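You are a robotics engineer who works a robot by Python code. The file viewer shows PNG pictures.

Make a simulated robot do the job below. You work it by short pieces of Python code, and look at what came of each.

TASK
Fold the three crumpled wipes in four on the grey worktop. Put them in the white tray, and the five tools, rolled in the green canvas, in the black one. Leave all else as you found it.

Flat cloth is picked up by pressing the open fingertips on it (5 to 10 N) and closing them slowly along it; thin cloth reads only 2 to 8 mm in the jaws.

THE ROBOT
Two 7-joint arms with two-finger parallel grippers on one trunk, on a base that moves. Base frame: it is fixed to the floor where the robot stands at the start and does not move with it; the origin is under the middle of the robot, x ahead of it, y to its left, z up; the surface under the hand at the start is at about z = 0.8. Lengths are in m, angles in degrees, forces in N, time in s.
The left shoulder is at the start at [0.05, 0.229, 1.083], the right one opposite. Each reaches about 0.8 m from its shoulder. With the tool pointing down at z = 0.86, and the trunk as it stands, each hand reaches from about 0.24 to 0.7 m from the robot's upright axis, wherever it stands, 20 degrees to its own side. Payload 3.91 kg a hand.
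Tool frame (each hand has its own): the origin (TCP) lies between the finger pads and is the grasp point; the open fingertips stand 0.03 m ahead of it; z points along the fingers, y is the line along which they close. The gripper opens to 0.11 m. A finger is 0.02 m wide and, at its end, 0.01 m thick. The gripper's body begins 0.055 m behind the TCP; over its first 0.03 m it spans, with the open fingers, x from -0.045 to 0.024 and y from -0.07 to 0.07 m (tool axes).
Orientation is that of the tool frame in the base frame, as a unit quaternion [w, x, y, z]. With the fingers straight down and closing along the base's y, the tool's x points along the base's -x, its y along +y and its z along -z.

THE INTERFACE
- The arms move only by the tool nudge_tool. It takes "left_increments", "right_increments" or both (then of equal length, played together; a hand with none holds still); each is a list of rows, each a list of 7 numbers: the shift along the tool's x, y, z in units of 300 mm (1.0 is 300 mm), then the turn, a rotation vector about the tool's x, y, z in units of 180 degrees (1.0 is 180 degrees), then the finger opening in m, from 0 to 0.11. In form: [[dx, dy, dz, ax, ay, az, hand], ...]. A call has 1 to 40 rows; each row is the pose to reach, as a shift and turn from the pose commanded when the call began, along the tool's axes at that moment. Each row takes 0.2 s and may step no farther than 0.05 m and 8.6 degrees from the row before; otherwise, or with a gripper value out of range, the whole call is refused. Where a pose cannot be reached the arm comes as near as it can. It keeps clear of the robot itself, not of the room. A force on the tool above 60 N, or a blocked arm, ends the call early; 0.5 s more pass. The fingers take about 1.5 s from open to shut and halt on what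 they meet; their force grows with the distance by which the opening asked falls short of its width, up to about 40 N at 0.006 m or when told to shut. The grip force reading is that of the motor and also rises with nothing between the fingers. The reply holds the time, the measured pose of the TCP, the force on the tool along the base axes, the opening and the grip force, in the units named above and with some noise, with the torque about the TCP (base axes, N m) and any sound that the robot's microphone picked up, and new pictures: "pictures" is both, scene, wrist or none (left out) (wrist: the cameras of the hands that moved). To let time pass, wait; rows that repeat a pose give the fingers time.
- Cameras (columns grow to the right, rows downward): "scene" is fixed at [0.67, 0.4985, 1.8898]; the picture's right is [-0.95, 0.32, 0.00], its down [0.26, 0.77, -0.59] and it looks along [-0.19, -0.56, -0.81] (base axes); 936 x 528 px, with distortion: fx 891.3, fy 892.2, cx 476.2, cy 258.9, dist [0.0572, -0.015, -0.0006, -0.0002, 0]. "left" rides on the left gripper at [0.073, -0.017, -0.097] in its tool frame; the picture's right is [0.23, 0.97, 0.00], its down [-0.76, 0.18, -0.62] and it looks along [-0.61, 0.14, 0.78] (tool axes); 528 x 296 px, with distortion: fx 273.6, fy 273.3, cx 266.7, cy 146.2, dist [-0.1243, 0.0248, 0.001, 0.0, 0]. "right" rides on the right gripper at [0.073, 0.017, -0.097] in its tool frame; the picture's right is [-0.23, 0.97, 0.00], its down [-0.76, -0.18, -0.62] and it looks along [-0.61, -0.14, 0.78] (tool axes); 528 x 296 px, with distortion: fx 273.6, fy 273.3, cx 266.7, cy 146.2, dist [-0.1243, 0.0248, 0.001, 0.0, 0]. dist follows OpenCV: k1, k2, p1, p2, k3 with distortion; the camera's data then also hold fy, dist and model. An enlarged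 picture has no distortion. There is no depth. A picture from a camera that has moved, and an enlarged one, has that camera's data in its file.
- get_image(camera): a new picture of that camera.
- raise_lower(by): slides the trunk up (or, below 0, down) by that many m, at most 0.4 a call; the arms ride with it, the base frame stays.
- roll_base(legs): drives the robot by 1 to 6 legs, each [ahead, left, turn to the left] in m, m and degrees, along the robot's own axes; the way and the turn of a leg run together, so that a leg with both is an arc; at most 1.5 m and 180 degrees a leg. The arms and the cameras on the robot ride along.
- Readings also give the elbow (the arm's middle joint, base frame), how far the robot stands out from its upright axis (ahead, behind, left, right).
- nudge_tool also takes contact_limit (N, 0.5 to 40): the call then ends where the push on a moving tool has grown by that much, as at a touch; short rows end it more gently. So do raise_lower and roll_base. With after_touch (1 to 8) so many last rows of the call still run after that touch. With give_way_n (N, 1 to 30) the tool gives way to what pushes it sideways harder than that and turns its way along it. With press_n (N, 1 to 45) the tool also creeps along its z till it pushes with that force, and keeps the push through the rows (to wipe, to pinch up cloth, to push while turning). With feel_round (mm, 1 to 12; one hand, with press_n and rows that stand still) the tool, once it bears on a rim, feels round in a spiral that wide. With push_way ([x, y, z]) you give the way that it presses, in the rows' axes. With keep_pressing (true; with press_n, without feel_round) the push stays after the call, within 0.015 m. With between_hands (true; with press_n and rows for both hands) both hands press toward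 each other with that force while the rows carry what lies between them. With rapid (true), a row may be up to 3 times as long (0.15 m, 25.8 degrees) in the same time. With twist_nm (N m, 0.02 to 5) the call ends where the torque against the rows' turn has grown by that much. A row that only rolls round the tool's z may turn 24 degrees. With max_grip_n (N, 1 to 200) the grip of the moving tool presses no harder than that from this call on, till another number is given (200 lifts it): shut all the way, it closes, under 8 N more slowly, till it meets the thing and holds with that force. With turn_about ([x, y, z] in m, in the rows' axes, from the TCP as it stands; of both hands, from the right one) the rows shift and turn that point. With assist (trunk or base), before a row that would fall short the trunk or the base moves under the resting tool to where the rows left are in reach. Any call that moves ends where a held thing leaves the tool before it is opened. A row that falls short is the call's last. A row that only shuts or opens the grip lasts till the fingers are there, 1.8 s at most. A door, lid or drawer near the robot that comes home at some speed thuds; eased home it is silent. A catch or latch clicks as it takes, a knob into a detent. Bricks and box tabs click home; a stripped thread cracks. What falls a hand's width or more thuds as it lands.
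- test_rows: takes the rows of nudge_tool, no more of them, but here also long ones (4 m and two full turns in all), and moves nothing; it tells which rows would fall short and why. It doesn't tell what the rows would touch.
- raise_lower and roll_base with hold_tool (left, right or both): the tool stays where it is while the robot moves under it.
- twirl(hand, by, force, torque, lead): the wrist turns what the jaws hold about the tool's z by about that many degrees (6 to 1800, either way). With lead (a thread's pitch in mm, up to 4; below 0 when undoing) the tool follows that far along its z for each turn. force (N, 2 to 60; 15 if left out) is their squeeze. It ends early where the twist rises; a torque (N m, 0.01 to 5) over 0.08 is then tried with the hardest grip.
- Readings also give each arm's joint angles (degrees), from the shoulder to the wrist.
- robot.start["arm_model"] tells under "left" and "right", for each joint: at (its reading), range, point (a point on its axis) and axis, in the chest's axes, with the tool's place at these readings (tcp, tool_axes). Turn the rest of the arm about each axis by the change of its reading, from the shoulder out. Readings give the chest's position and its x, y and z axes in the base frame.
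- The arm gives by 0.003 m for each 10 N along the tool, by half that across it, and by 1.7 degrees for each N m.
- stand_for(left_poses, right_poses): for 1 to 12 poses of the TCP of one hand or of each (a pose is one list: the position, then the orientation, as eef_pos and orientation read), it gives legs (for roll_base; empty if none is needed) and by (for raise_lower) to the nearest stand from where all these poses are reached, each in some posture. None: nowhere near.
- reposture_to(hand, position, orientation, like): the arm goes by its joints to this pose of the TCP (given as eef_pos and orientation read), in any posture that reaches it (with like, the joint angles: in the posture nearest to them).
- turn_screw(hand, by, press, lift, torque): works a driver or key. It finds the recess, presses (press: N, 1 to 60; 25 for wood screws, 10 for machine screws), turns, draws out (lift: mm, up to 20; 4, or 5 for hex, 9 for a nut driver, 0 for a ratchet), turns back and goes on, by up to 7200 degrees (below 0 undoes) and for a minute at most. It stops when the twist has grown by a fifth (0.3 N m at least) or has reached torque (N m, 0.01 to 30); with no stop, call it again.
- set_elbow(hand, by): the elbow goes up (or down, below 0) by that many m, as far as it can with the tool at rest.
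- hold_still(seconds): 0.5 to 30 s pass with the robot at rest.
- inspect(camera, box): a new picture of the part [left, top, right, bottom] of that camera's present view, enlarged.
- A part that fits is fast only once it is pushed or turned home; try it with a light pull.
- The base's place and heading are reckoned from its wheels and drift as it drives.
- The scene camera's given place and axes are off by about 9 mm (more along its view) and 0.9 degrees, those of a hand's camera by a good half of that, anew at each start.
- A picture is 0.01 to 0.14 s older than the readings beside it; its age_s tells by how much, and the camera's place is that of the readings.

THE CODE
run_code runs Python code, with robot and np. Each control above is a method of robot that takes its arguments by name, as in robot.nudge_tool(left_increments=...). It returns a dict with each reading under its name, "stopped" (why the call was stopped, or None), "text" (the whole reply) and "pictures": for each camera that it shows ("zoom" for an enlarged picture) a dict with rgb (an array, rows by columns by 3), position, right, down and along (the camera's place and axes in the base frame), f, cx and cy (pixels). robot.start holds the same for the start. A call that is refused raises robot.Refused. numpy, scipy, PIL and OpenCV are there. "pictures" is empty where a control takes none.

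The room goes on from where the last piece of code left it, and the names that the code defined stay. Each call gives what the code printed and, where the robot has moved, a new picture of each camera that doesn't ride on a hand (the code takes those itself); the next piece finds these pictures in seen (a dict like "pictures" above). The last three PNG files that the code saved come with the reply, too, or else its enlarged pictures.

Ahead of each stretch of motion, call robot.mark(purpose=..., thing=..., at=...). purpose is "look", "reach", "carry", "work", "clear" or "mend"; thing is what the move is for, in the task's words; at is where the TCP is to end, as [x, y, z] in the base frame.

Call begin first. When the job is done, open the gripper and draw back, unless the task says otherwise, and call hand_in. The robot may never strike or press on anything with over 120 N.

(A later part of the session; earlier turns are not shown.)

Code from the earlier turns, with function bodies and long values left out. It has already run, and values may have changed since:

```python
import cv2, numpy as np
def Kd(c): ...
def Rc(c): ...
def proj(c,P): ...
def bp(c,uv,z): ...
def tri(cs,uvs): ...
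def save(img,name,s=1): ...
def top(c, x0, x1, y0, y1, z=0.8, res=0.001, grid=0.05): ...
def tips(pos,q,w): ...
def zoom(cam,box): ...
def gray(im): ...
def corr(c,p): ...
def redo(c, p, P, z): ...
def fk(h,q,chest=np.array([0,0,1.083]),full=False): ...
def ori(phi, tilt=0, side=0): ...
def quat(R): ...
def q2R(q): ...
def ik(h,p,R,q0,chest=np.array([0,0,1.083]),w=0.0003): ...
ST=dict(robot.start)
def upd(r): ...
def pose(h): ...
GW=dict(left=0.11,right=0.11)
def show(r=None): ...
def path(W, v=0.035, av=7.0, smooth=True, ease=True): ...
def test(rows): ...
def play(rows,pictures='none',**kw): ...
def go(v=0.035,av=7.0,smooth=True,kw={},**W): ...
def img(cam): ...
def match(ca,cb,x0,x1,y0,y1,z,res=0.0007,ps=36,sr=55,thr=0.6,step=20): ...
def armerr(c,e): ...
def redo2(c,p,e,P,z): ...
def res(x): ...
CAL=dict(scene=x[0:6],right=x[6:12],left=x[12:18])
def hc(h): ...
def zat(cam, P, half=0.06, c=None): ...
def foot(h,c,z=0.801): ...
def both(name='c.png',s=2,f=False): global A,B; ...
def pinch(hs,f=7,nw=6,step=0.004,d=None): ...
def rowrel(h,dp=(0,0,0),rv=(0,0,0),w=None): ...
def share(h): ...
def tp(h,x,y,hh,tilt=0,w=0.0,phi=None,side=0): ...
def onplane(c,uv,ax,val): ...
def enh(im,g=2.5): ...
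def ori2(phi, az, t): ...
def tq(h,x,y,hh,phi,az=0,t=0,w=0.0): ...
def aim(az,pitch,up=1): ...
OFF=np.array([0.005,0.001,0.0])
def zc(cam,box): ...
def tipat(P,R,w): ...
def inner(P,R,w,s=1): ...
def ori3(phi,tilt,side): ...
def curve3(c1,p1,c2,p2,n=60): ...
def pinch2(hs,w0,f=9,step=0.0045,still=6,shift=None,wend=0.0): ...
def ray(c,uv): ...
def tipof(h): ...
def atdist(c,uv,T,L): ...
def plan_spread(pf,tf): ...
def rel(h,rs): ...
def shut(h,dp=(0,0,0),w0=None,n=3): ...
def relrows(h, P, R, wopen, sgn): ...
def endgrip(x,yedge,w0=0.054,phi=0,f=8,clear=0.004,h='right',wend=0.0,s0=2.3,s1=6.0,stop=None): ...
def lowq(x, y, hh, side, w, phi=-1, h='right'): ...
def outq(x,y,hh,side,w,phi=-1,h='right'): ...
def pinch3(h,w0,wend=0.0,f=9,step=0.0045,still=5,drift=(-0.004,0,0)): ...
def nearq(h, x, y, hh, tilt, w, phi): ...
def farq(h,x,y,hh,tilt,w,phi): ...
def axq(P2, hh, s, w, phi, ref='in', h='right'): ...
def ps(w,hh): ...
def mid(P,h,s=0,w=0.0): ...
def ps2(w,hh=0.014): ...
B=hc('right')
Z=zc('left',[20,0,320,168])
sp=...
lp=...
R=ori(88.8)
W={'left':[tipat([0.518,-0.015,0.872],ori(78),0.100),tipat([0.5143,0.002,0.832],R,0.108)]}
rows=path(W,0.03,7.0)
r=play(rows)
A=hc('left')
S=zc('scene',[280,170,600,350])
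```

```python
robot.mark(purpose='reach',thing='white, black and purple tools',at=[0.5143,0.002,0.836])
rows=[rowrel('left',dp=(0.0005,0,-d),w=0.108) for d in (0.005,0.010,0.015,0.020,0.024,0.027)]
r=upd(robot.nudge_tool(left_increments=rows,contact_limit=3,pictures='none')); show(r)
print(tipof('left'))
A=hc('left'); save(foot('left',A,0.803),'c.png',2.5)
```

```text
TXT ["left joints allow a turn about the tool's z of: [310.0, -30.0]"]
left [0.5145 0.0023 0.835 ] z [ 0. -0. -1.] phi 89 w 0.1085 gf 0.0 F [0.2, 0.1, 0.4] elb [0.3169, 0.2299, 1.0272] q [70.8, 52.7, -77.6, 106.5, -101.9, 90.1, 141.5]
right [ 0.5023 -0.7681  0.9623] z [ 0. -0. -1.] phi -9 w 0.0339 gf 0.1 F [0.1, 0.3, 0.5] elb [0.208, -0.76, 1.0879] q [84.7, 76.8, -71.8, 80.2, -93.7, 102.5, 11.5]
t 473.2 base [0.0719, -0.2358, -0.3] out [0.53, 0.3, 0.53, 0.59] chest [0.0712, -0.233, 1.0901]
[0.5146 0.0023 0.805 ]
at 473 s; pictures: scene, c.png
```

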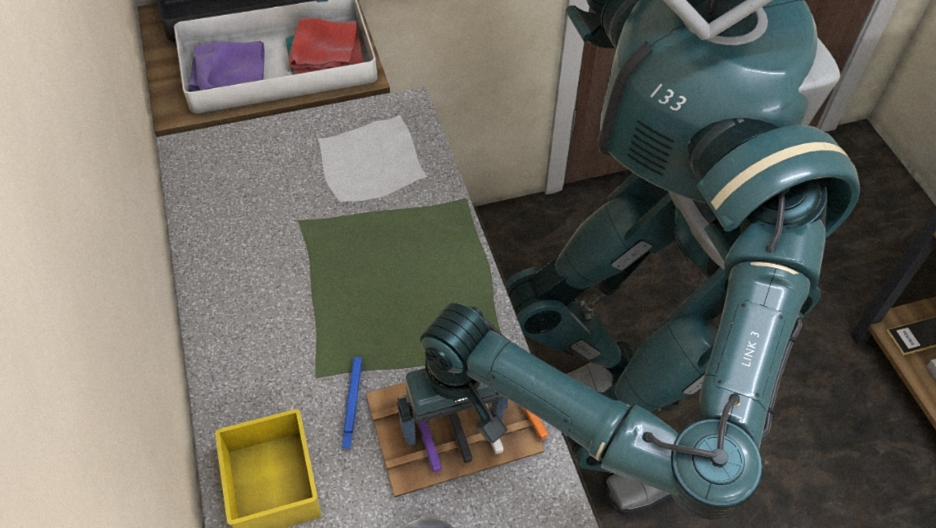

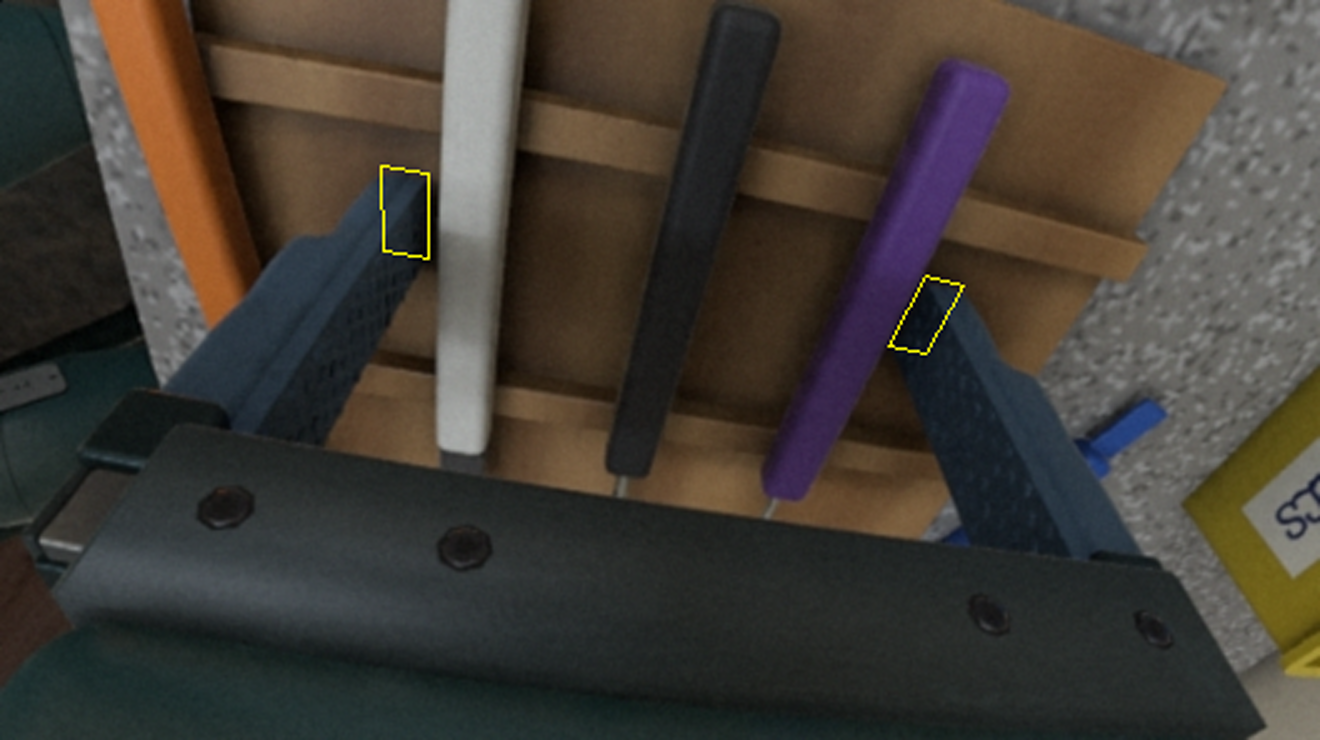

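```python
robot.mark(purpose='reach',thing='white, black and purple tools',at=[0.5145,0.002,0.835])
r=upd(robot.nudge_tool(left_increments=[rowrel('left',w=0.0)],max_grip_n=15,pictures='none')); GW['left']=0.0; show(r)
A=hc('left'); save(A['rgb'],'c.png',2.5)
S=zc('scene',[330,330,570,510]); save(S['rgb'],'s.png',1.2)
```

```text
TXT ["left joints allow a turn about the tool's z of: [310.0, -30.0]"]
left [0.5145 0.0022 0.8349] z [ 0. -0. -1.] phi 89 w 0.0354 gf 11.8 F [-0.1, 0.2, 0.5] elb [0.3169, 0.2299, 1.0272] q [70.8, 52.7, -77.6, 106.5, -101.9, 90.1, 141.5]
right [ 0.5023 -0.7681  0.9623] z [ 0. -0. -1.] phi -9 w 0.0339 gf 0.1 F [0.0, 0.4, 0.4] elb [0.208, -0.76, 1.0879] q [84.7, 76.8, -71.8, 80.2, -93.7, 102.5, 11.5]
t 478.7 base [0.0719, -0.2358, -0.3] out [0.53, 0.3, 0.53, 0.59] chest [0.0712, -0.233, 1.0901]
at 480 s; pictures: scene, c.png, s.png
```

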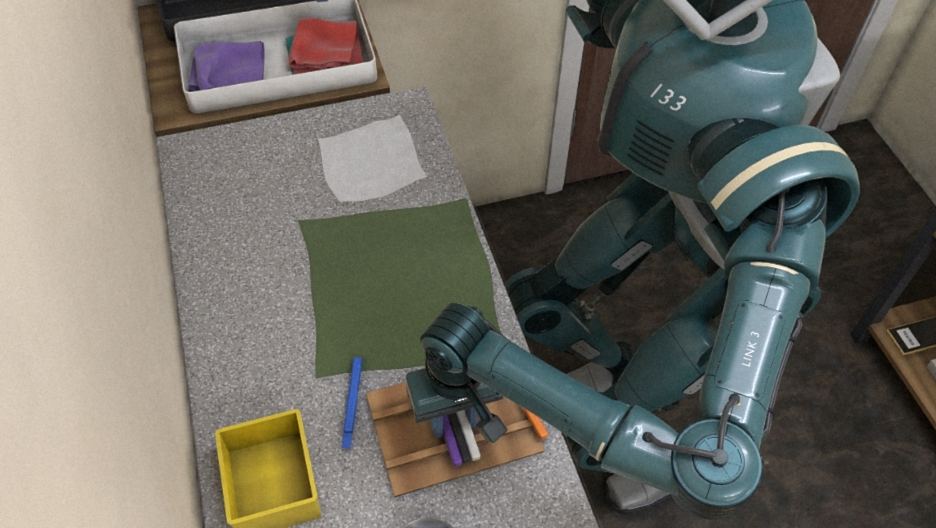

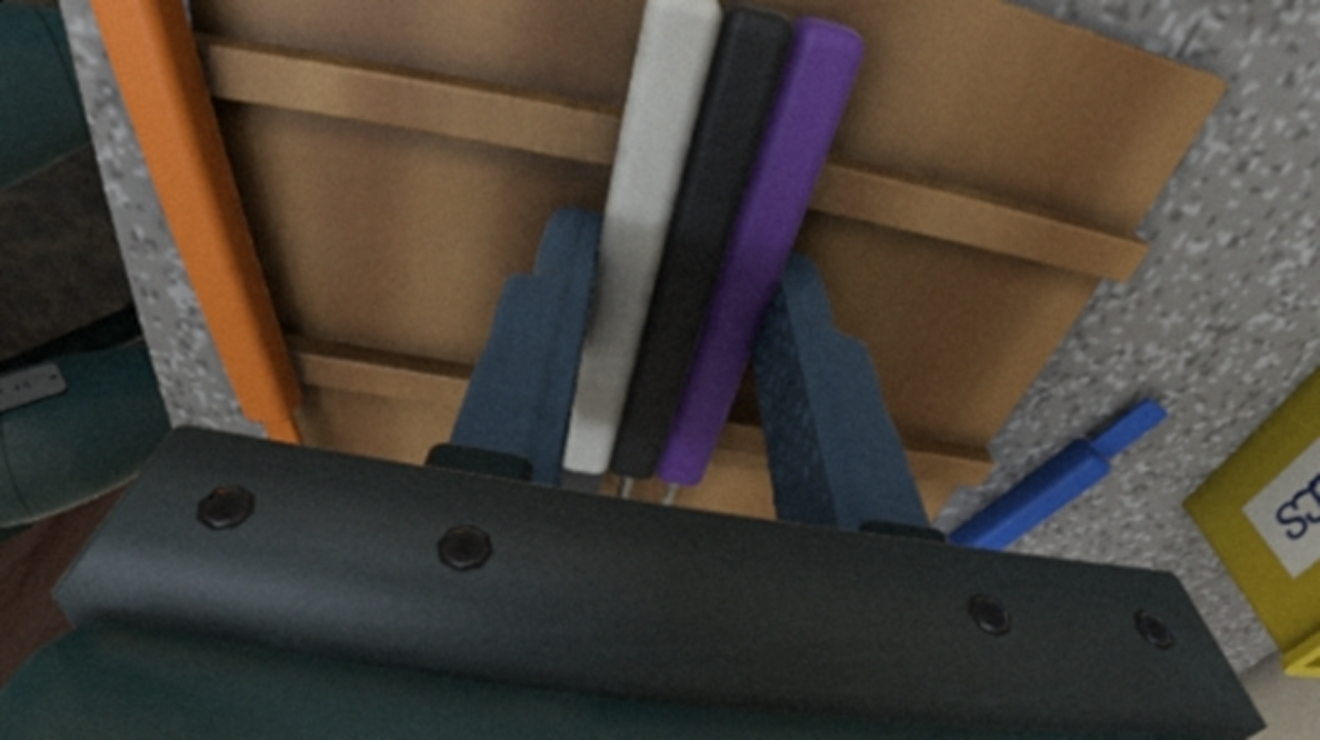

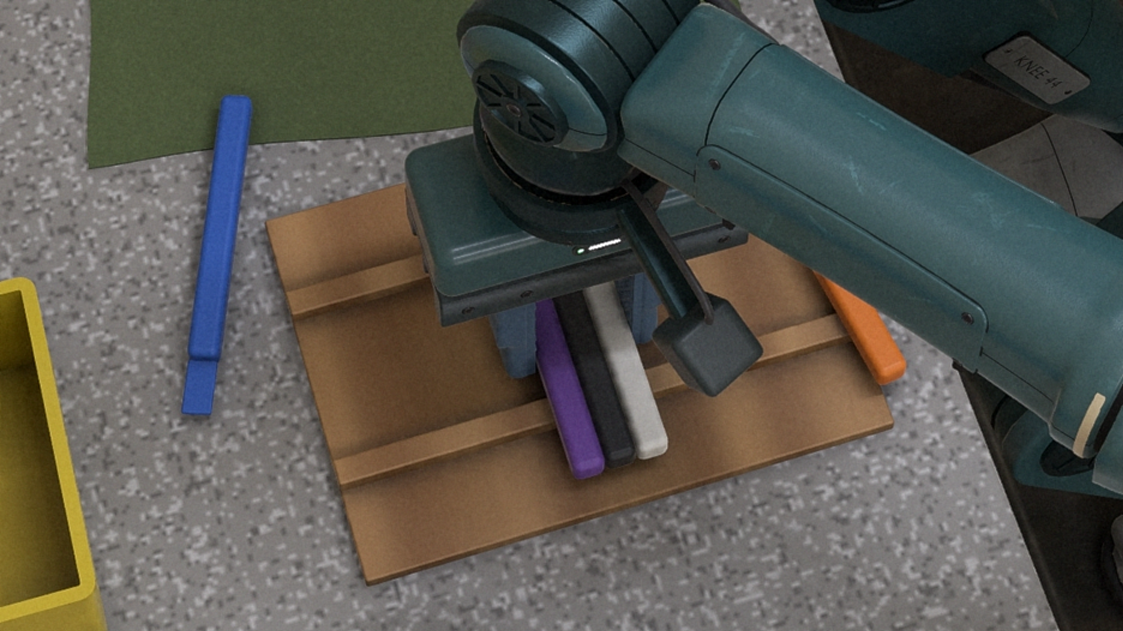

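```python
robot.mark(purpose='carry',thing='white, black and purple tools',at=[0.4837,-0.227,0.833])
R=ori(82.5)
W={'left':[tipat([0.514,-0.004,0.835],ori(88.5),0),tipat([0.500,-0.10,0.858],ori(86),0),tipat([0.485,-0.218,0.830],R,0),tipat([0.4837,-0.227,0.812],R,0),tipat([0.4837,-0.227,0.8035],R,0)]}
rows=path(W,0.028,7.0); print(test(rows))
r=play(rows); show(r); print(tipof('left'))
A=hc('left'); save(foot('left',A,0.80),'c.png',2.5)
```

```text
every row is in reach
TXT ["left joints allow a turn about the tool's z of: [330.0, -10.0]"]
left [ 0.4835 -0.2273  0.8334] z [-0. -0. -1.] phi 82 w 0.0354 gf 11.9 F [-0.4, 0.3, 0.0] elb [0.4149, 0.065, 1.0082] q [74.5, 16.8, -83.5, 98.2, -104.2, 93.8, 162.7]
right [ 0.5023 -0.7681  0.9622] z [ 0. -0. -1.] phi -9 w 0.0339 gf 0.0 F [0.2, 0.2, 0.4] elb [0.2091, -0.7601, 1.0849] q [85.0, 76.7, -71.6, 80.0, -93.8, 103.1, 11.5]
t 484.2 base [0.0719, -0.2358, -0.3] out [0.53, 0.3, 0.35, 0.59] chest [0.0713, -0.2333, 1.0869]
[ 0.4834 -0.2273  0.8034]
at 485 s; pictures: scene, c.png
```

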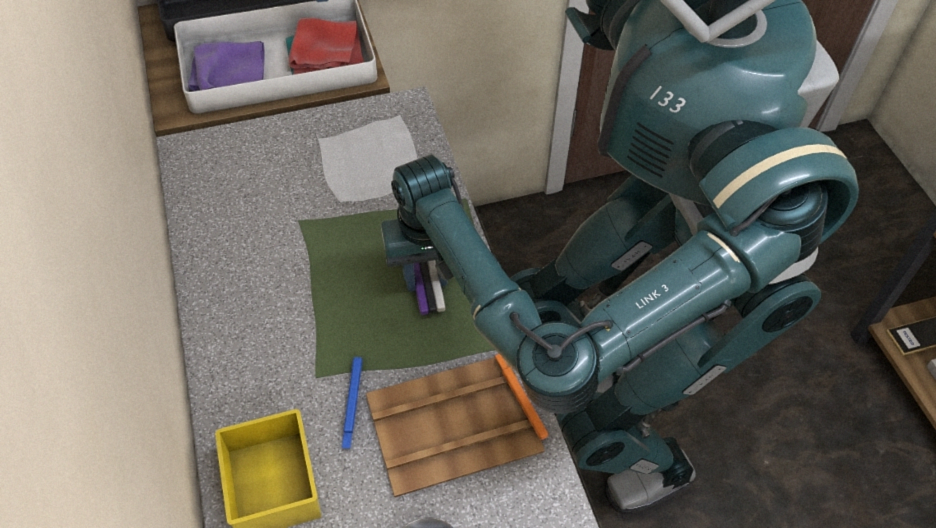

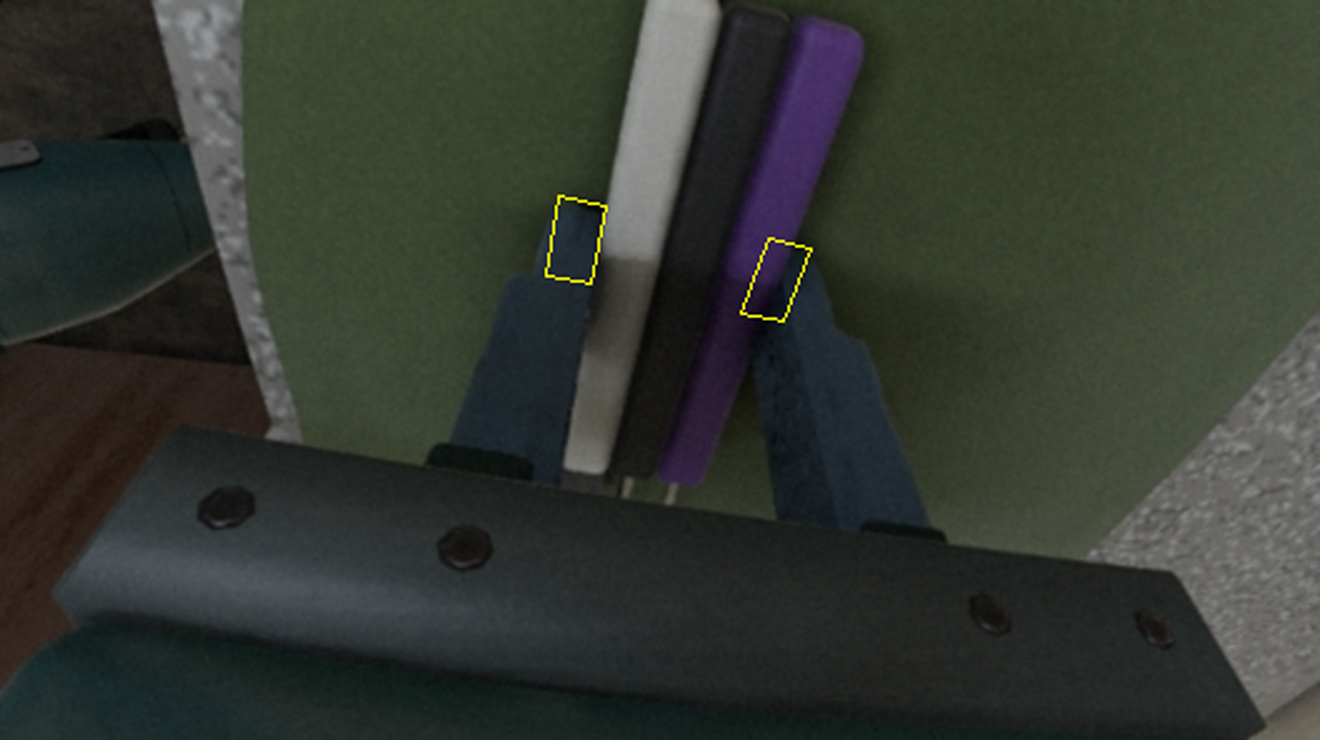

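```python
robot.mark(purpose='carry',thing='white, black and purple tools',at=[0.4837,-0.227,0.8305])
r=upd(robot.nudge_tool(left_increments=[rowrel('left',dp=(0,0,-0.003),w=0.0),rowrel('left',dp=(0,0,-0.003),w=0.044)],pictures='none')); GW['left']=0.044; show(r)
A=hc('left'); a0=A['rgb']
robot.mark(purpose='reach',thing='orange tool',at=[0.4182,0.003,0.862])
R=ori(95.9)
W={'left':[tipat([0.4837,-0.226,0.825],ori(82.5),0.046),tipat([0.470,-0.18,0.858],ori(85),0.044),tipat([0.425,-0.025,0.858],ori(94),0.036),tipat([0.4182,0.003,0.832],R,0.036)]}
rows=path(W,0.03,7.0); print(test(rows))
r=play(rows); show(r); print(tipof('left'))
A=hc('left'); save(np.vstack([a0,foot('left',A,0.812)]),'c.png',2)
S=zc('scene',[330,210,530,330]); save(S['rgb'],'s.png',1.2)
```

```text
TXT ["left joints allow a turn about the tool's z of: [330.0, -10.0]"]
left [ 0.4839 -0.2273  0.8307] z [-0. -0. -1.] phi 82 w 0.0444 gf 0.0 F [-0.2, 0.6, 0.3] elb [0.4141, 0.065, 1.007] q [74.2, 16.8, -83.7, 98.0, -104.4, 93.6, 162.6]
right [ 0.5022 -0.7681  0.9623] z [ 0. -0. -1.] phi -9 w 0.0339 gf 0.1 F [-0.1, 0.4, 0.3] elb [0.2091, -0.7601, 1.0849] q [85.0, 76.7, -71.6, 80.0, -93.8, 103.1, 11.5]
t 486.2 base [0.0719, -0.2358, -0.3] out [0.53, 0.3, 0.35, 0.59] chest [0.0712, -0.2332, 1.0869]
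every row is in reach
TXT ["left joints allow a turn about the tool's z of: [330.0, -10.0]"]
left [0.4176 0.0026 0.8623] z [ 0.01  0.   -1.  ] phi 96 w 0.0374 gf 0.0 F [0.5, 0.7, 0.5] elb [0.271, 0.2651, 1.0419] q [71.0, 63.9, -76.4, 129.4, -98.9, 92.6, 160.6]
right [ 0.5023 -0.7681  0.9622] z [ 0. -0. -1.] phi -9 w 0.0339 gf 0.0 F [-0.1, 0.2, 0.2] elb [0.2089, -0.76, 1.086] q [84.9, 76.7, -71.7, 80.1, -93.8, 102.9, 11.5]
t 488.9 base [0.0719, -0.2358, -0.3] out [0.53, 0.3, 0.56, 0.59] chest [0.0714, -0.2333, 1.0878]
[0.4178 0.0027 0.8323]
at 489 s; pictures: scene, c.png, s.png
```

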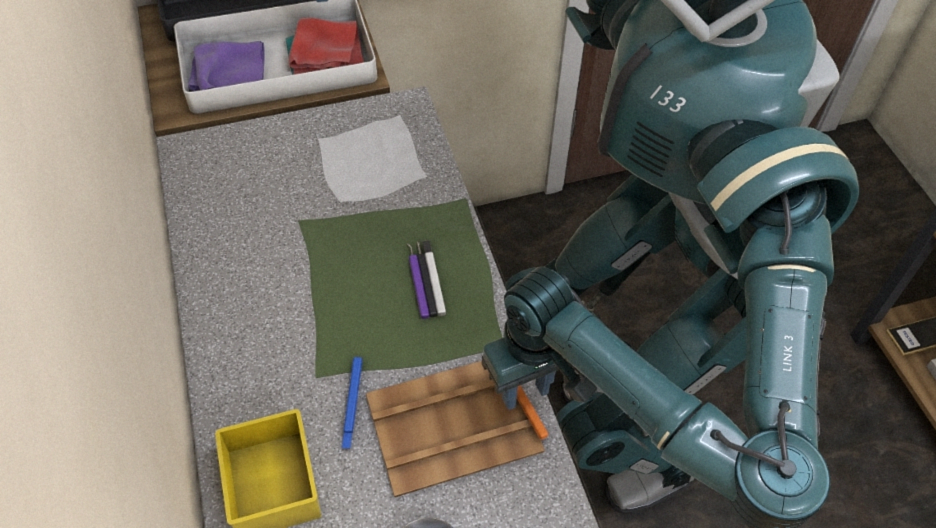

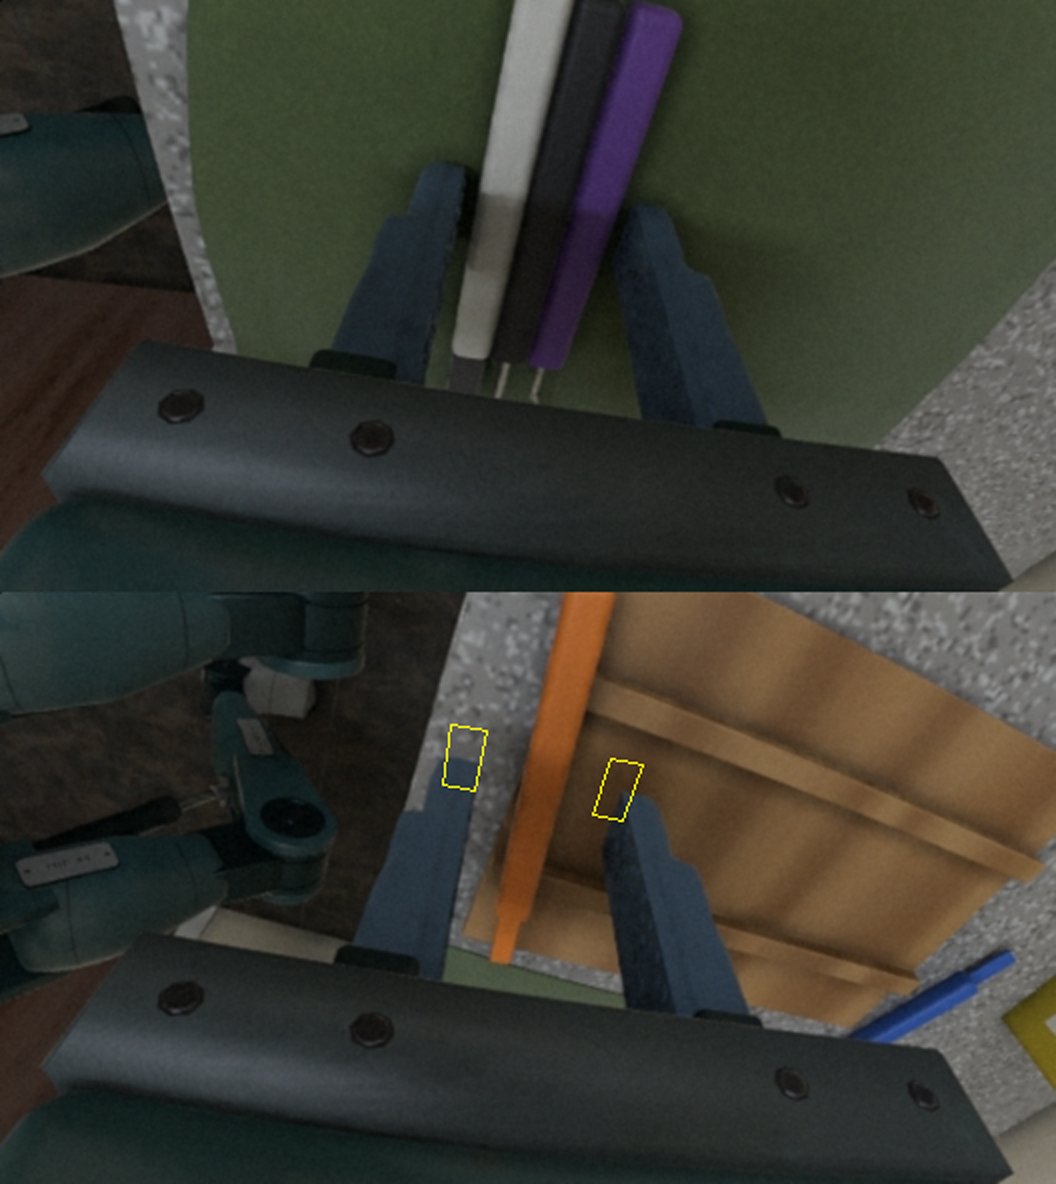

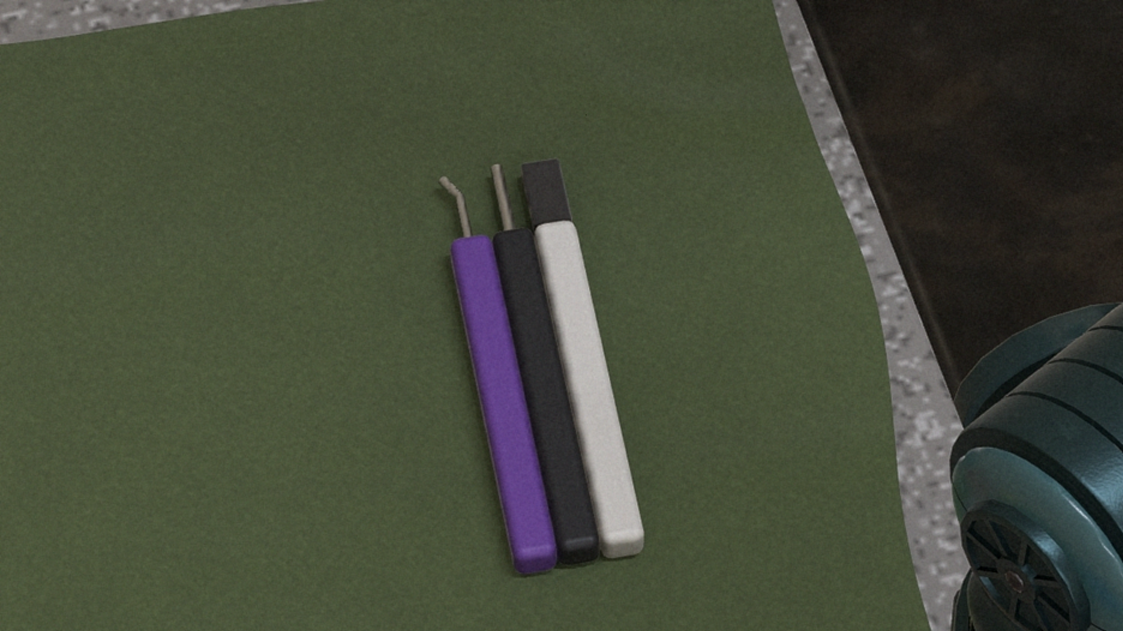

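```python
robot.mark(purpose='reach',thing='orange tool',at=[0.4178,0.002,0.8375])
R=ori(95.9)
r=play(path({'left':[tipat([0.4178,0.002,0.8075],R,0.024)]},0.014,7.0))
r=upd(robot.nudge_tool(left_increments=[rowrel('left',w=0.0)],max_grip_n=30,pictures='none')); GW['left']=0.0; show(r)
A=hc('left'); a0=A['rgb']
U=np.array([np.cos(np.radians(-7.5)),np.sin(np.radians(-7.5)),0]); V=np.array([-U[1],U[0],0])
PC=np.array([0.4839,-0.2273,0.0])
if 0.008<ST['left_grip_width']<0.015:
    P=PC-0.0115*U
    robot.mark(purpose='carry',thing='orange tool',at=[P[0],P[1],0.84])
    R=ori(82.5)
    W={'left':[tipat([0.420,-0.004,0.835],ori(95),0),tipat([0.445,-0.10,0.860],ori(89),0),tipat(P+[-0.002,0.009,0.836],R,0),tipat(P+[0,0,0.816],R,0)]}
    rows=path(W,0.028,7.0); print(test(rows))
    r=play(rows); show(r); print(tipof('left'))
A=hc('left'); save(np.vstack([a0,A['rgb']]),'c.png',2)
S=zc('scene',[330,210,530,330]); save(S['rgb'],'s.png',1.2)
```

```text
TXT ["left joints allow a turn about the tool's z of: [330.0, -10.0]"]
left [0.4174 0.0022 0.8373] z [-0.01 -0.   -1.  ] phi 96 w 0.011 gf 26.0 F [0.0, 0.7, 0.1] elb [0.2702, 0.263, 1.0331] q [67.9, 63.4, -78.1, 128.2, -102.3, 89.9, 160.0]
right [ 0.5022 -0.7681  0.9623] z [ 0. -0. -1.] phi -9 w 0.0339 gf 0.0 F [0.0, 0.3, 0.2] elb [0.2089, -0.76, 1.086] q [84.9, 76.7, -71.7, 80.1, -93.8, 102.9, 11.5]
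t 490.9 base [0.0719, -0.2358, -0.3] out [0.53, 0.3, 0.56, 0.59] chest [0.0713, -0.2332, 1.0878]
every row is in reach
TXT ["left joints allow a turn about the tool's z of: [330.0, -10.0]"]
left [ 0.4725 -0.2262  0.846 ] z [-0.  0. -1.] phi 82 w 0.011 gf 25.8 F [-0.2, 0.4, 0.1] elb [0.4149, 0.068, 1.0119] q [75.0, 17.4, -82.6, 101.2, -103.4, 95.5, 164.7]
right [ 0.5023 -0.7681  0.9623] z [ 0. -0. -1.] phi -9 w 0.0339 gf 0.0 F [0.1, 0.3, 0.2] elb [0.2089, -0.76, 1.086] q [84.9, 76.7, -71.7, 80.1, -93.8, 102.9, 11.5]
t 493.7 base [0.0719, -0.2358, -0.3] out [0.53, 0.3, 0.36, 0.59] chest [0.0714, -0.2332, 1.0877]
[ 0.4724 -0.2262  0.816 ]
at 494 s; pictures: scene, c.png, s.png
```

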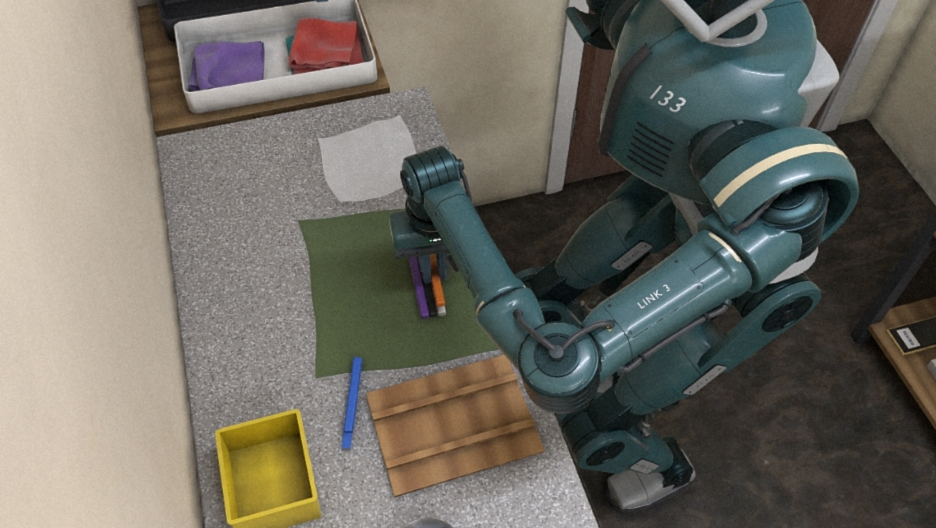

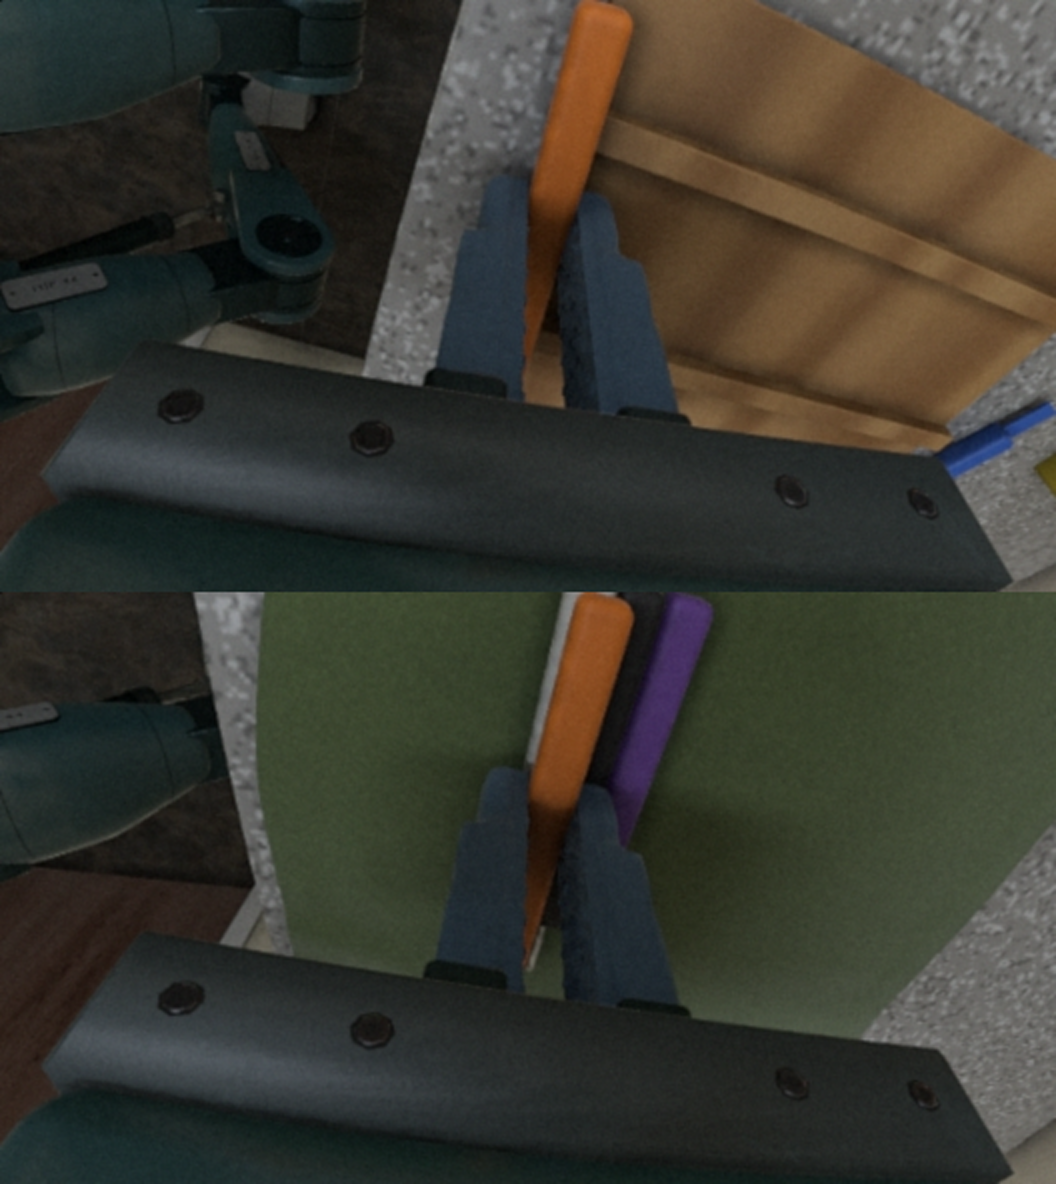

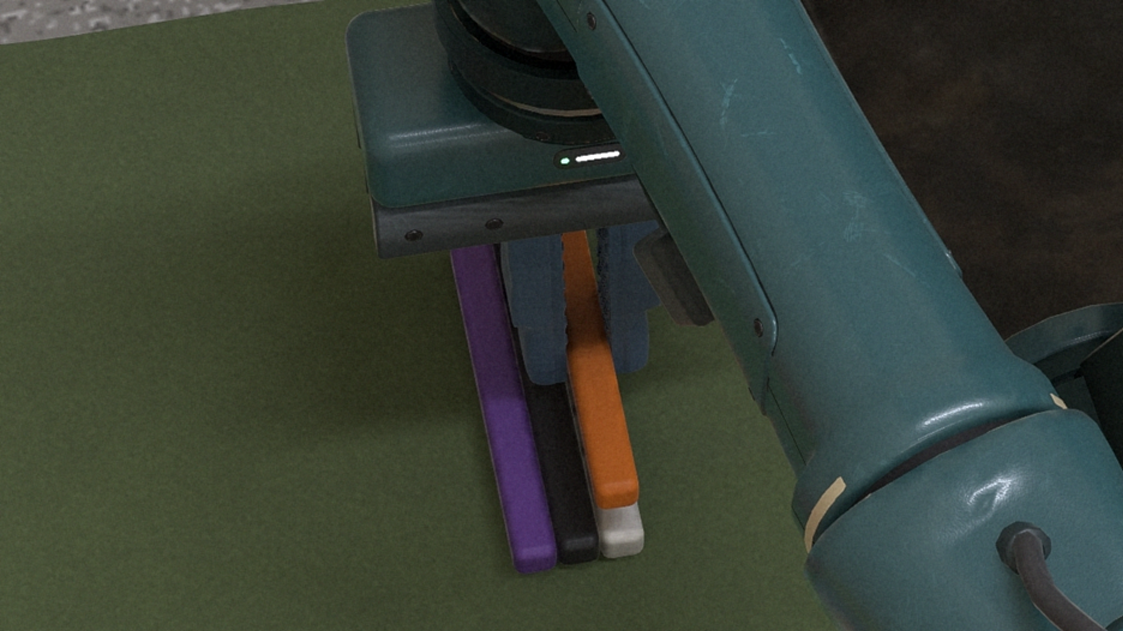

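```python
robot.mark(purpose='carry',thing='orange tool',at=[0.4730,-0.226,0.839])
rows=[rowrel('left',dp=(0.0005,0,-d),w=0.0) for d in (0.003,0.006,0.008)]
r=upd(robot.nudge_tool(left_increments=rows,contact_limit=1.5,pictures='none')); show(r); print(tipof('left'))
r=upd(robot.nudge_tool(left_increments=[rowrel('left',w=0.020)],pictures='none')); GW['left']=0.020
t0=tipof('left')
d=np.array([np.cos(np.radians(69.5)),np.sin(np.radians(69.5)),0])
PB=np.array([0.6284,-0.0835,0])-0.014*d
robot.mark(purpose='reach',thing='blue tool',at=[PB[0],PB[1],0.853])
R=ori(69.5)
W={'left':[tipat(t0+[0,0,0.02],ori(82.5),0.022),tipat([0.52,-0.19,0.853],ori(79),0.026),tipat(PB+[-0.012,-0.01,0.846],ori(71),0.028),tipat(PB+[0,0,0.823],R,0.028)]}
rows=path(W,0.03,7.0); print(test(rows))
r=play(rows); show(r); print(tipof('left'))
A=hc('left'); save(foot('left',A,0.803),'c.png',2.5)
S=zc('scene',[330,210,530,330]); save(S['rgb'],'s.png',1.2)
```

```text
TXT ["left joints allow a turn about the tool's z of: [330.0, -10.0]"]
left [ 0.4724 -0.2258  0.8386] z [-0.  0. -1.] phi 82 w 0.011 gf 25.5 F [0.0, 0.6, 0.5] elb [0.4139, 0.0682, 1.0081] q [74.3, 17.4, -83.1, 101.0, -104.2, 94.9, 164.5]
right [ 0.5022 -0.7681  0.9623] z [ 0. -0. -1.] phi -9 w 0.0339 gf 0.0 F [0.0, 0.3, 0.3] elb [0.2089, -0.76, 1.086] q [84.9, 76.7, -71.7, 80.1, -93.8, 102.9, 11.5]
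t 494.6 base [0.0719, -0.2358, -0.3] out [0.53, 0.3, 0.36, 0.59] chest [0.0713, -0.2332, 1.0877]
[ 0.4723 -0.2258  0.8086]
every row is in reach
TXT ["left joints allow a turn about the tool's z of: [290.0, -50.0]"]
left [ 0.6242 -0.0952  0.8528] z [ 0.   -0.01 -1.  ] phi 70 w 0.0278 gf 0.1 F [-0.2, 0.7, 0.6] elb [0.405, 0.113, 1.035] q [78.7, 26.0, -79.7, 74.0, -101.1, 91.8, 116.7]
right [ 0.5023 -0.7682  0.9621] z [ 0. -0. -1.] phi -9 w 0.0339 gf 0.1 F [0.0, 0.3, 0.3] elb [0.2089, -0.76, 1.086] q [84.9, 76.7, -71.7, 80.1, -93.8, 102.9, 11.5]
t 497.8 base [0.0719, -0.2358, -0.3] out [0.62, 0.3, 0.41, 0.59] chest [0.0713, -0.2333, 1.0877]
[ 0.6243 -0.0954  0.8228]
at 498 s; pictures: scene, c.png, s.png
```

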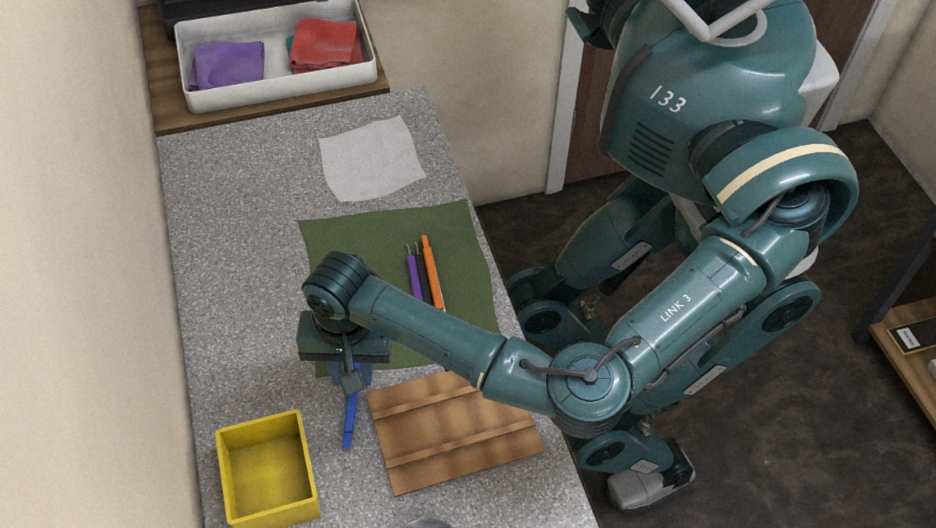

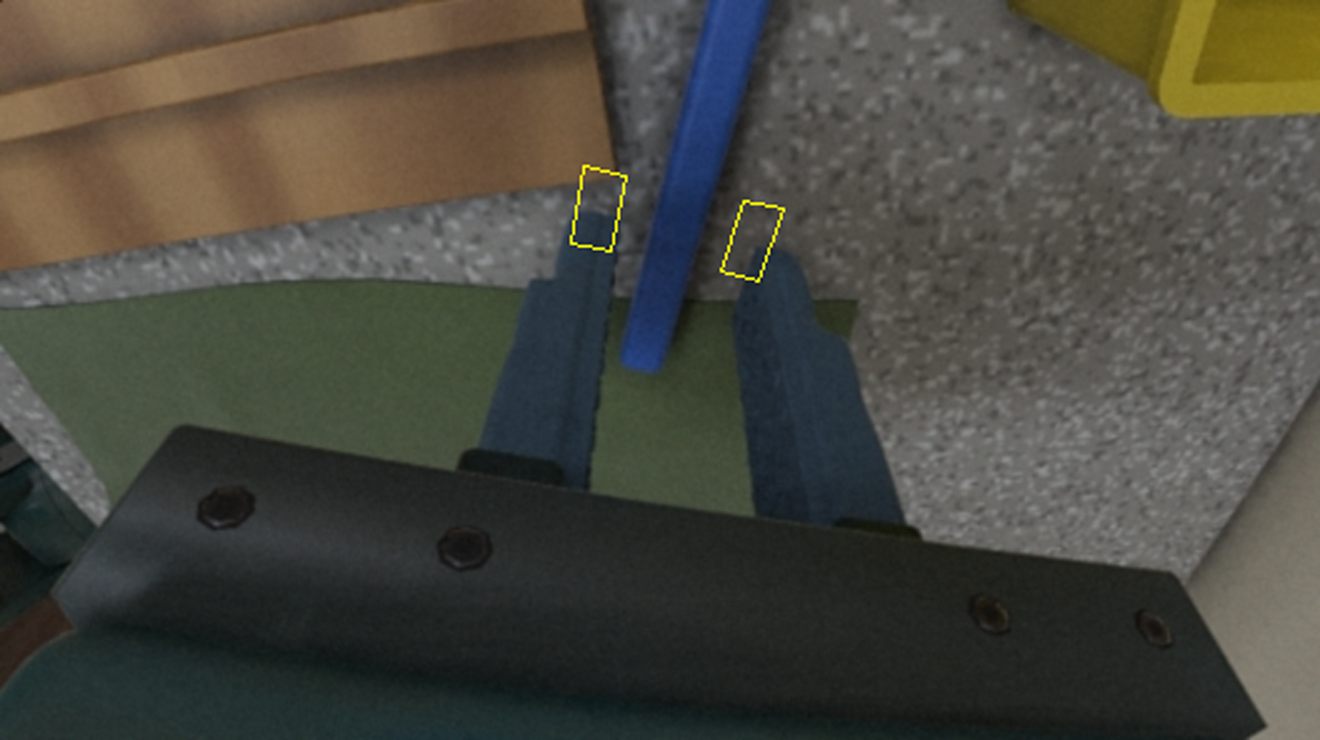

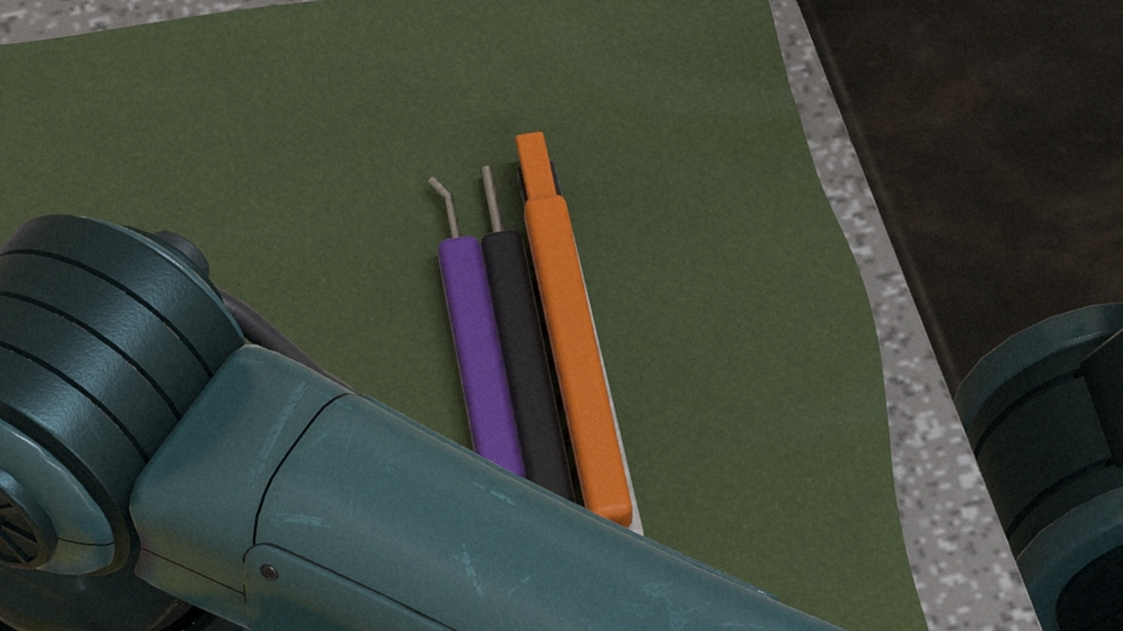

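```python
PB2=np.array([0.6243,-0.0954,0])-0.0055*d
robot.mark(purpose='reach',thing='blue tool',at=[PB2[0],PB2[1],0.8305])
R=ori(69.5)
r=play(path({'left':[tipat(PB2+[0,0,0.809],R,0.023),tipat(PB2+[0,0,0.8005],R,0.022)]},0.012,7.0)); show(r)
r=upd(robot.nudge_tool(left_increments=[rowrel('left',w=0.0)],pictures='none')); GW['left']=0.0; show(r)
A=hc('left'); a0=A['rgb']
if 0.008<ST['left_grip_width']<0.015:
    P=PC+0.0135*U-0.035*V
    robot.mark(purpose='carry',thing='blue tool',at=[P[0],P[1],0.845])
    R=ori(82.5)
    W={'left':[tipat(PB2+[-0.003,-0.003,0.828],ori(70),0),tipat([0.56,-0.18,0.856],ori(77),0),tipat(P+[0.005,0.005,0.842],R,0),tipat(P+[0,0,0.826],R,0)]}
    rows=path(W,0.026,7.0); print(test(rows))
    r=play(rows); show(r); print(tipof('left'))
A=hc('left'); save(np.vstack([a0,foot('left',A,0.812)]),'c.png',2)
S=zc('scene',[330,210,530,330]); save(S['rgb'],'s.png',1.2)
```

```text
TXT ["left joints allow a turn about the tool's z of: [290.0, -50.0]"]
left [ 0.6225 -0.1015  0.83  ] z [-0.  0. -1.] phi 70 w 0.022 gf 0.0 F [0.0, 0.9, 0.4] elb [0.406, 0.1061, 1.025] q [76.9, 24.7, -80.8, 72.9, -102.5, 90.2, 117.1]
right [ 0.5024 -0.7681  0.9621] z [ 0. -0. -1.] phi -9 w 0.0339 gf 0.1 F [0.1, 0.4, 0.5] elb [0.2089, -0.76, 1.086] q [84.9, 76.7, -71.7, 80.1, -93.8, 102.9, 11.5]
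t 498.9 base [0.0719, -0.2358, -0.3] out [0.61, 0.3, 0.41, 0.59] chest [0.0714, -0.2333, 1.0877]
TXT ["left joints allow a turn about the tool's z of: [290.0, -50.0]"]
left [ 0.6217 -0.1009  0.8299] z [-0.  0. -1.] phi 70 w 0.011 gf 26.7 F [-0.3, 0.8, 0.1] elb [0.4049, 0.107, 1.0248] q [76.8, 24.8, -80.8, 73.1, -102.5, 90.2, 117.2]
right [ 0.5023 -0.7681  0.9621] z [ 0. -0. -1.] phi -9 w 0.0339 gf 0.1 F [0.1, 0.4, 0.4] elb [0.2089, -0.76, 1.086] q [84.9, 76.7, -71.7, 80.1, -93.8, 102.9, 11.5]
t 499.9 base [0.0719, -0.2358, -0.3] out [0.61, 0.3, 0.41, 0.59] chest [0.0713, -0.2332, 1.0877]
every row is in reach
TXT ["left joints allow a turn about the tool's z of: [330.0, -10.0]"]
left [ 0.4926 -0.2639  0.8553] z [ 0.  0. -1.] phi 82 w 0.011 gf 26.5 F [0.4, 0.2, 0.3] elb [0.423, 0.0279, 1.0178] q [76.4, 9.8, -81.8, 91.6, -103.4, 96.1, 162.6]
right [ 0.5024 -0.7681  0.9621] z [ 0. -0. -1.] phi -9 w 0.0339 gf 0.1 F [0.0, 0.3, 0.2] elb [0.2089, -0.76, 1.086] q [84.9, 76.7, -71.7, 80.1, -93.8, 102.9, 11.5]
t 502.6 base [0.0719, -0.2358, -0.3] out [0.53, 0.3, 0.32, 0.59] chest [0.0713, -0.2333, 1.0877]
[ 0.4926 -0.2639  0.8253]
at 503 s; pictures: scene, c.png, s.png
```

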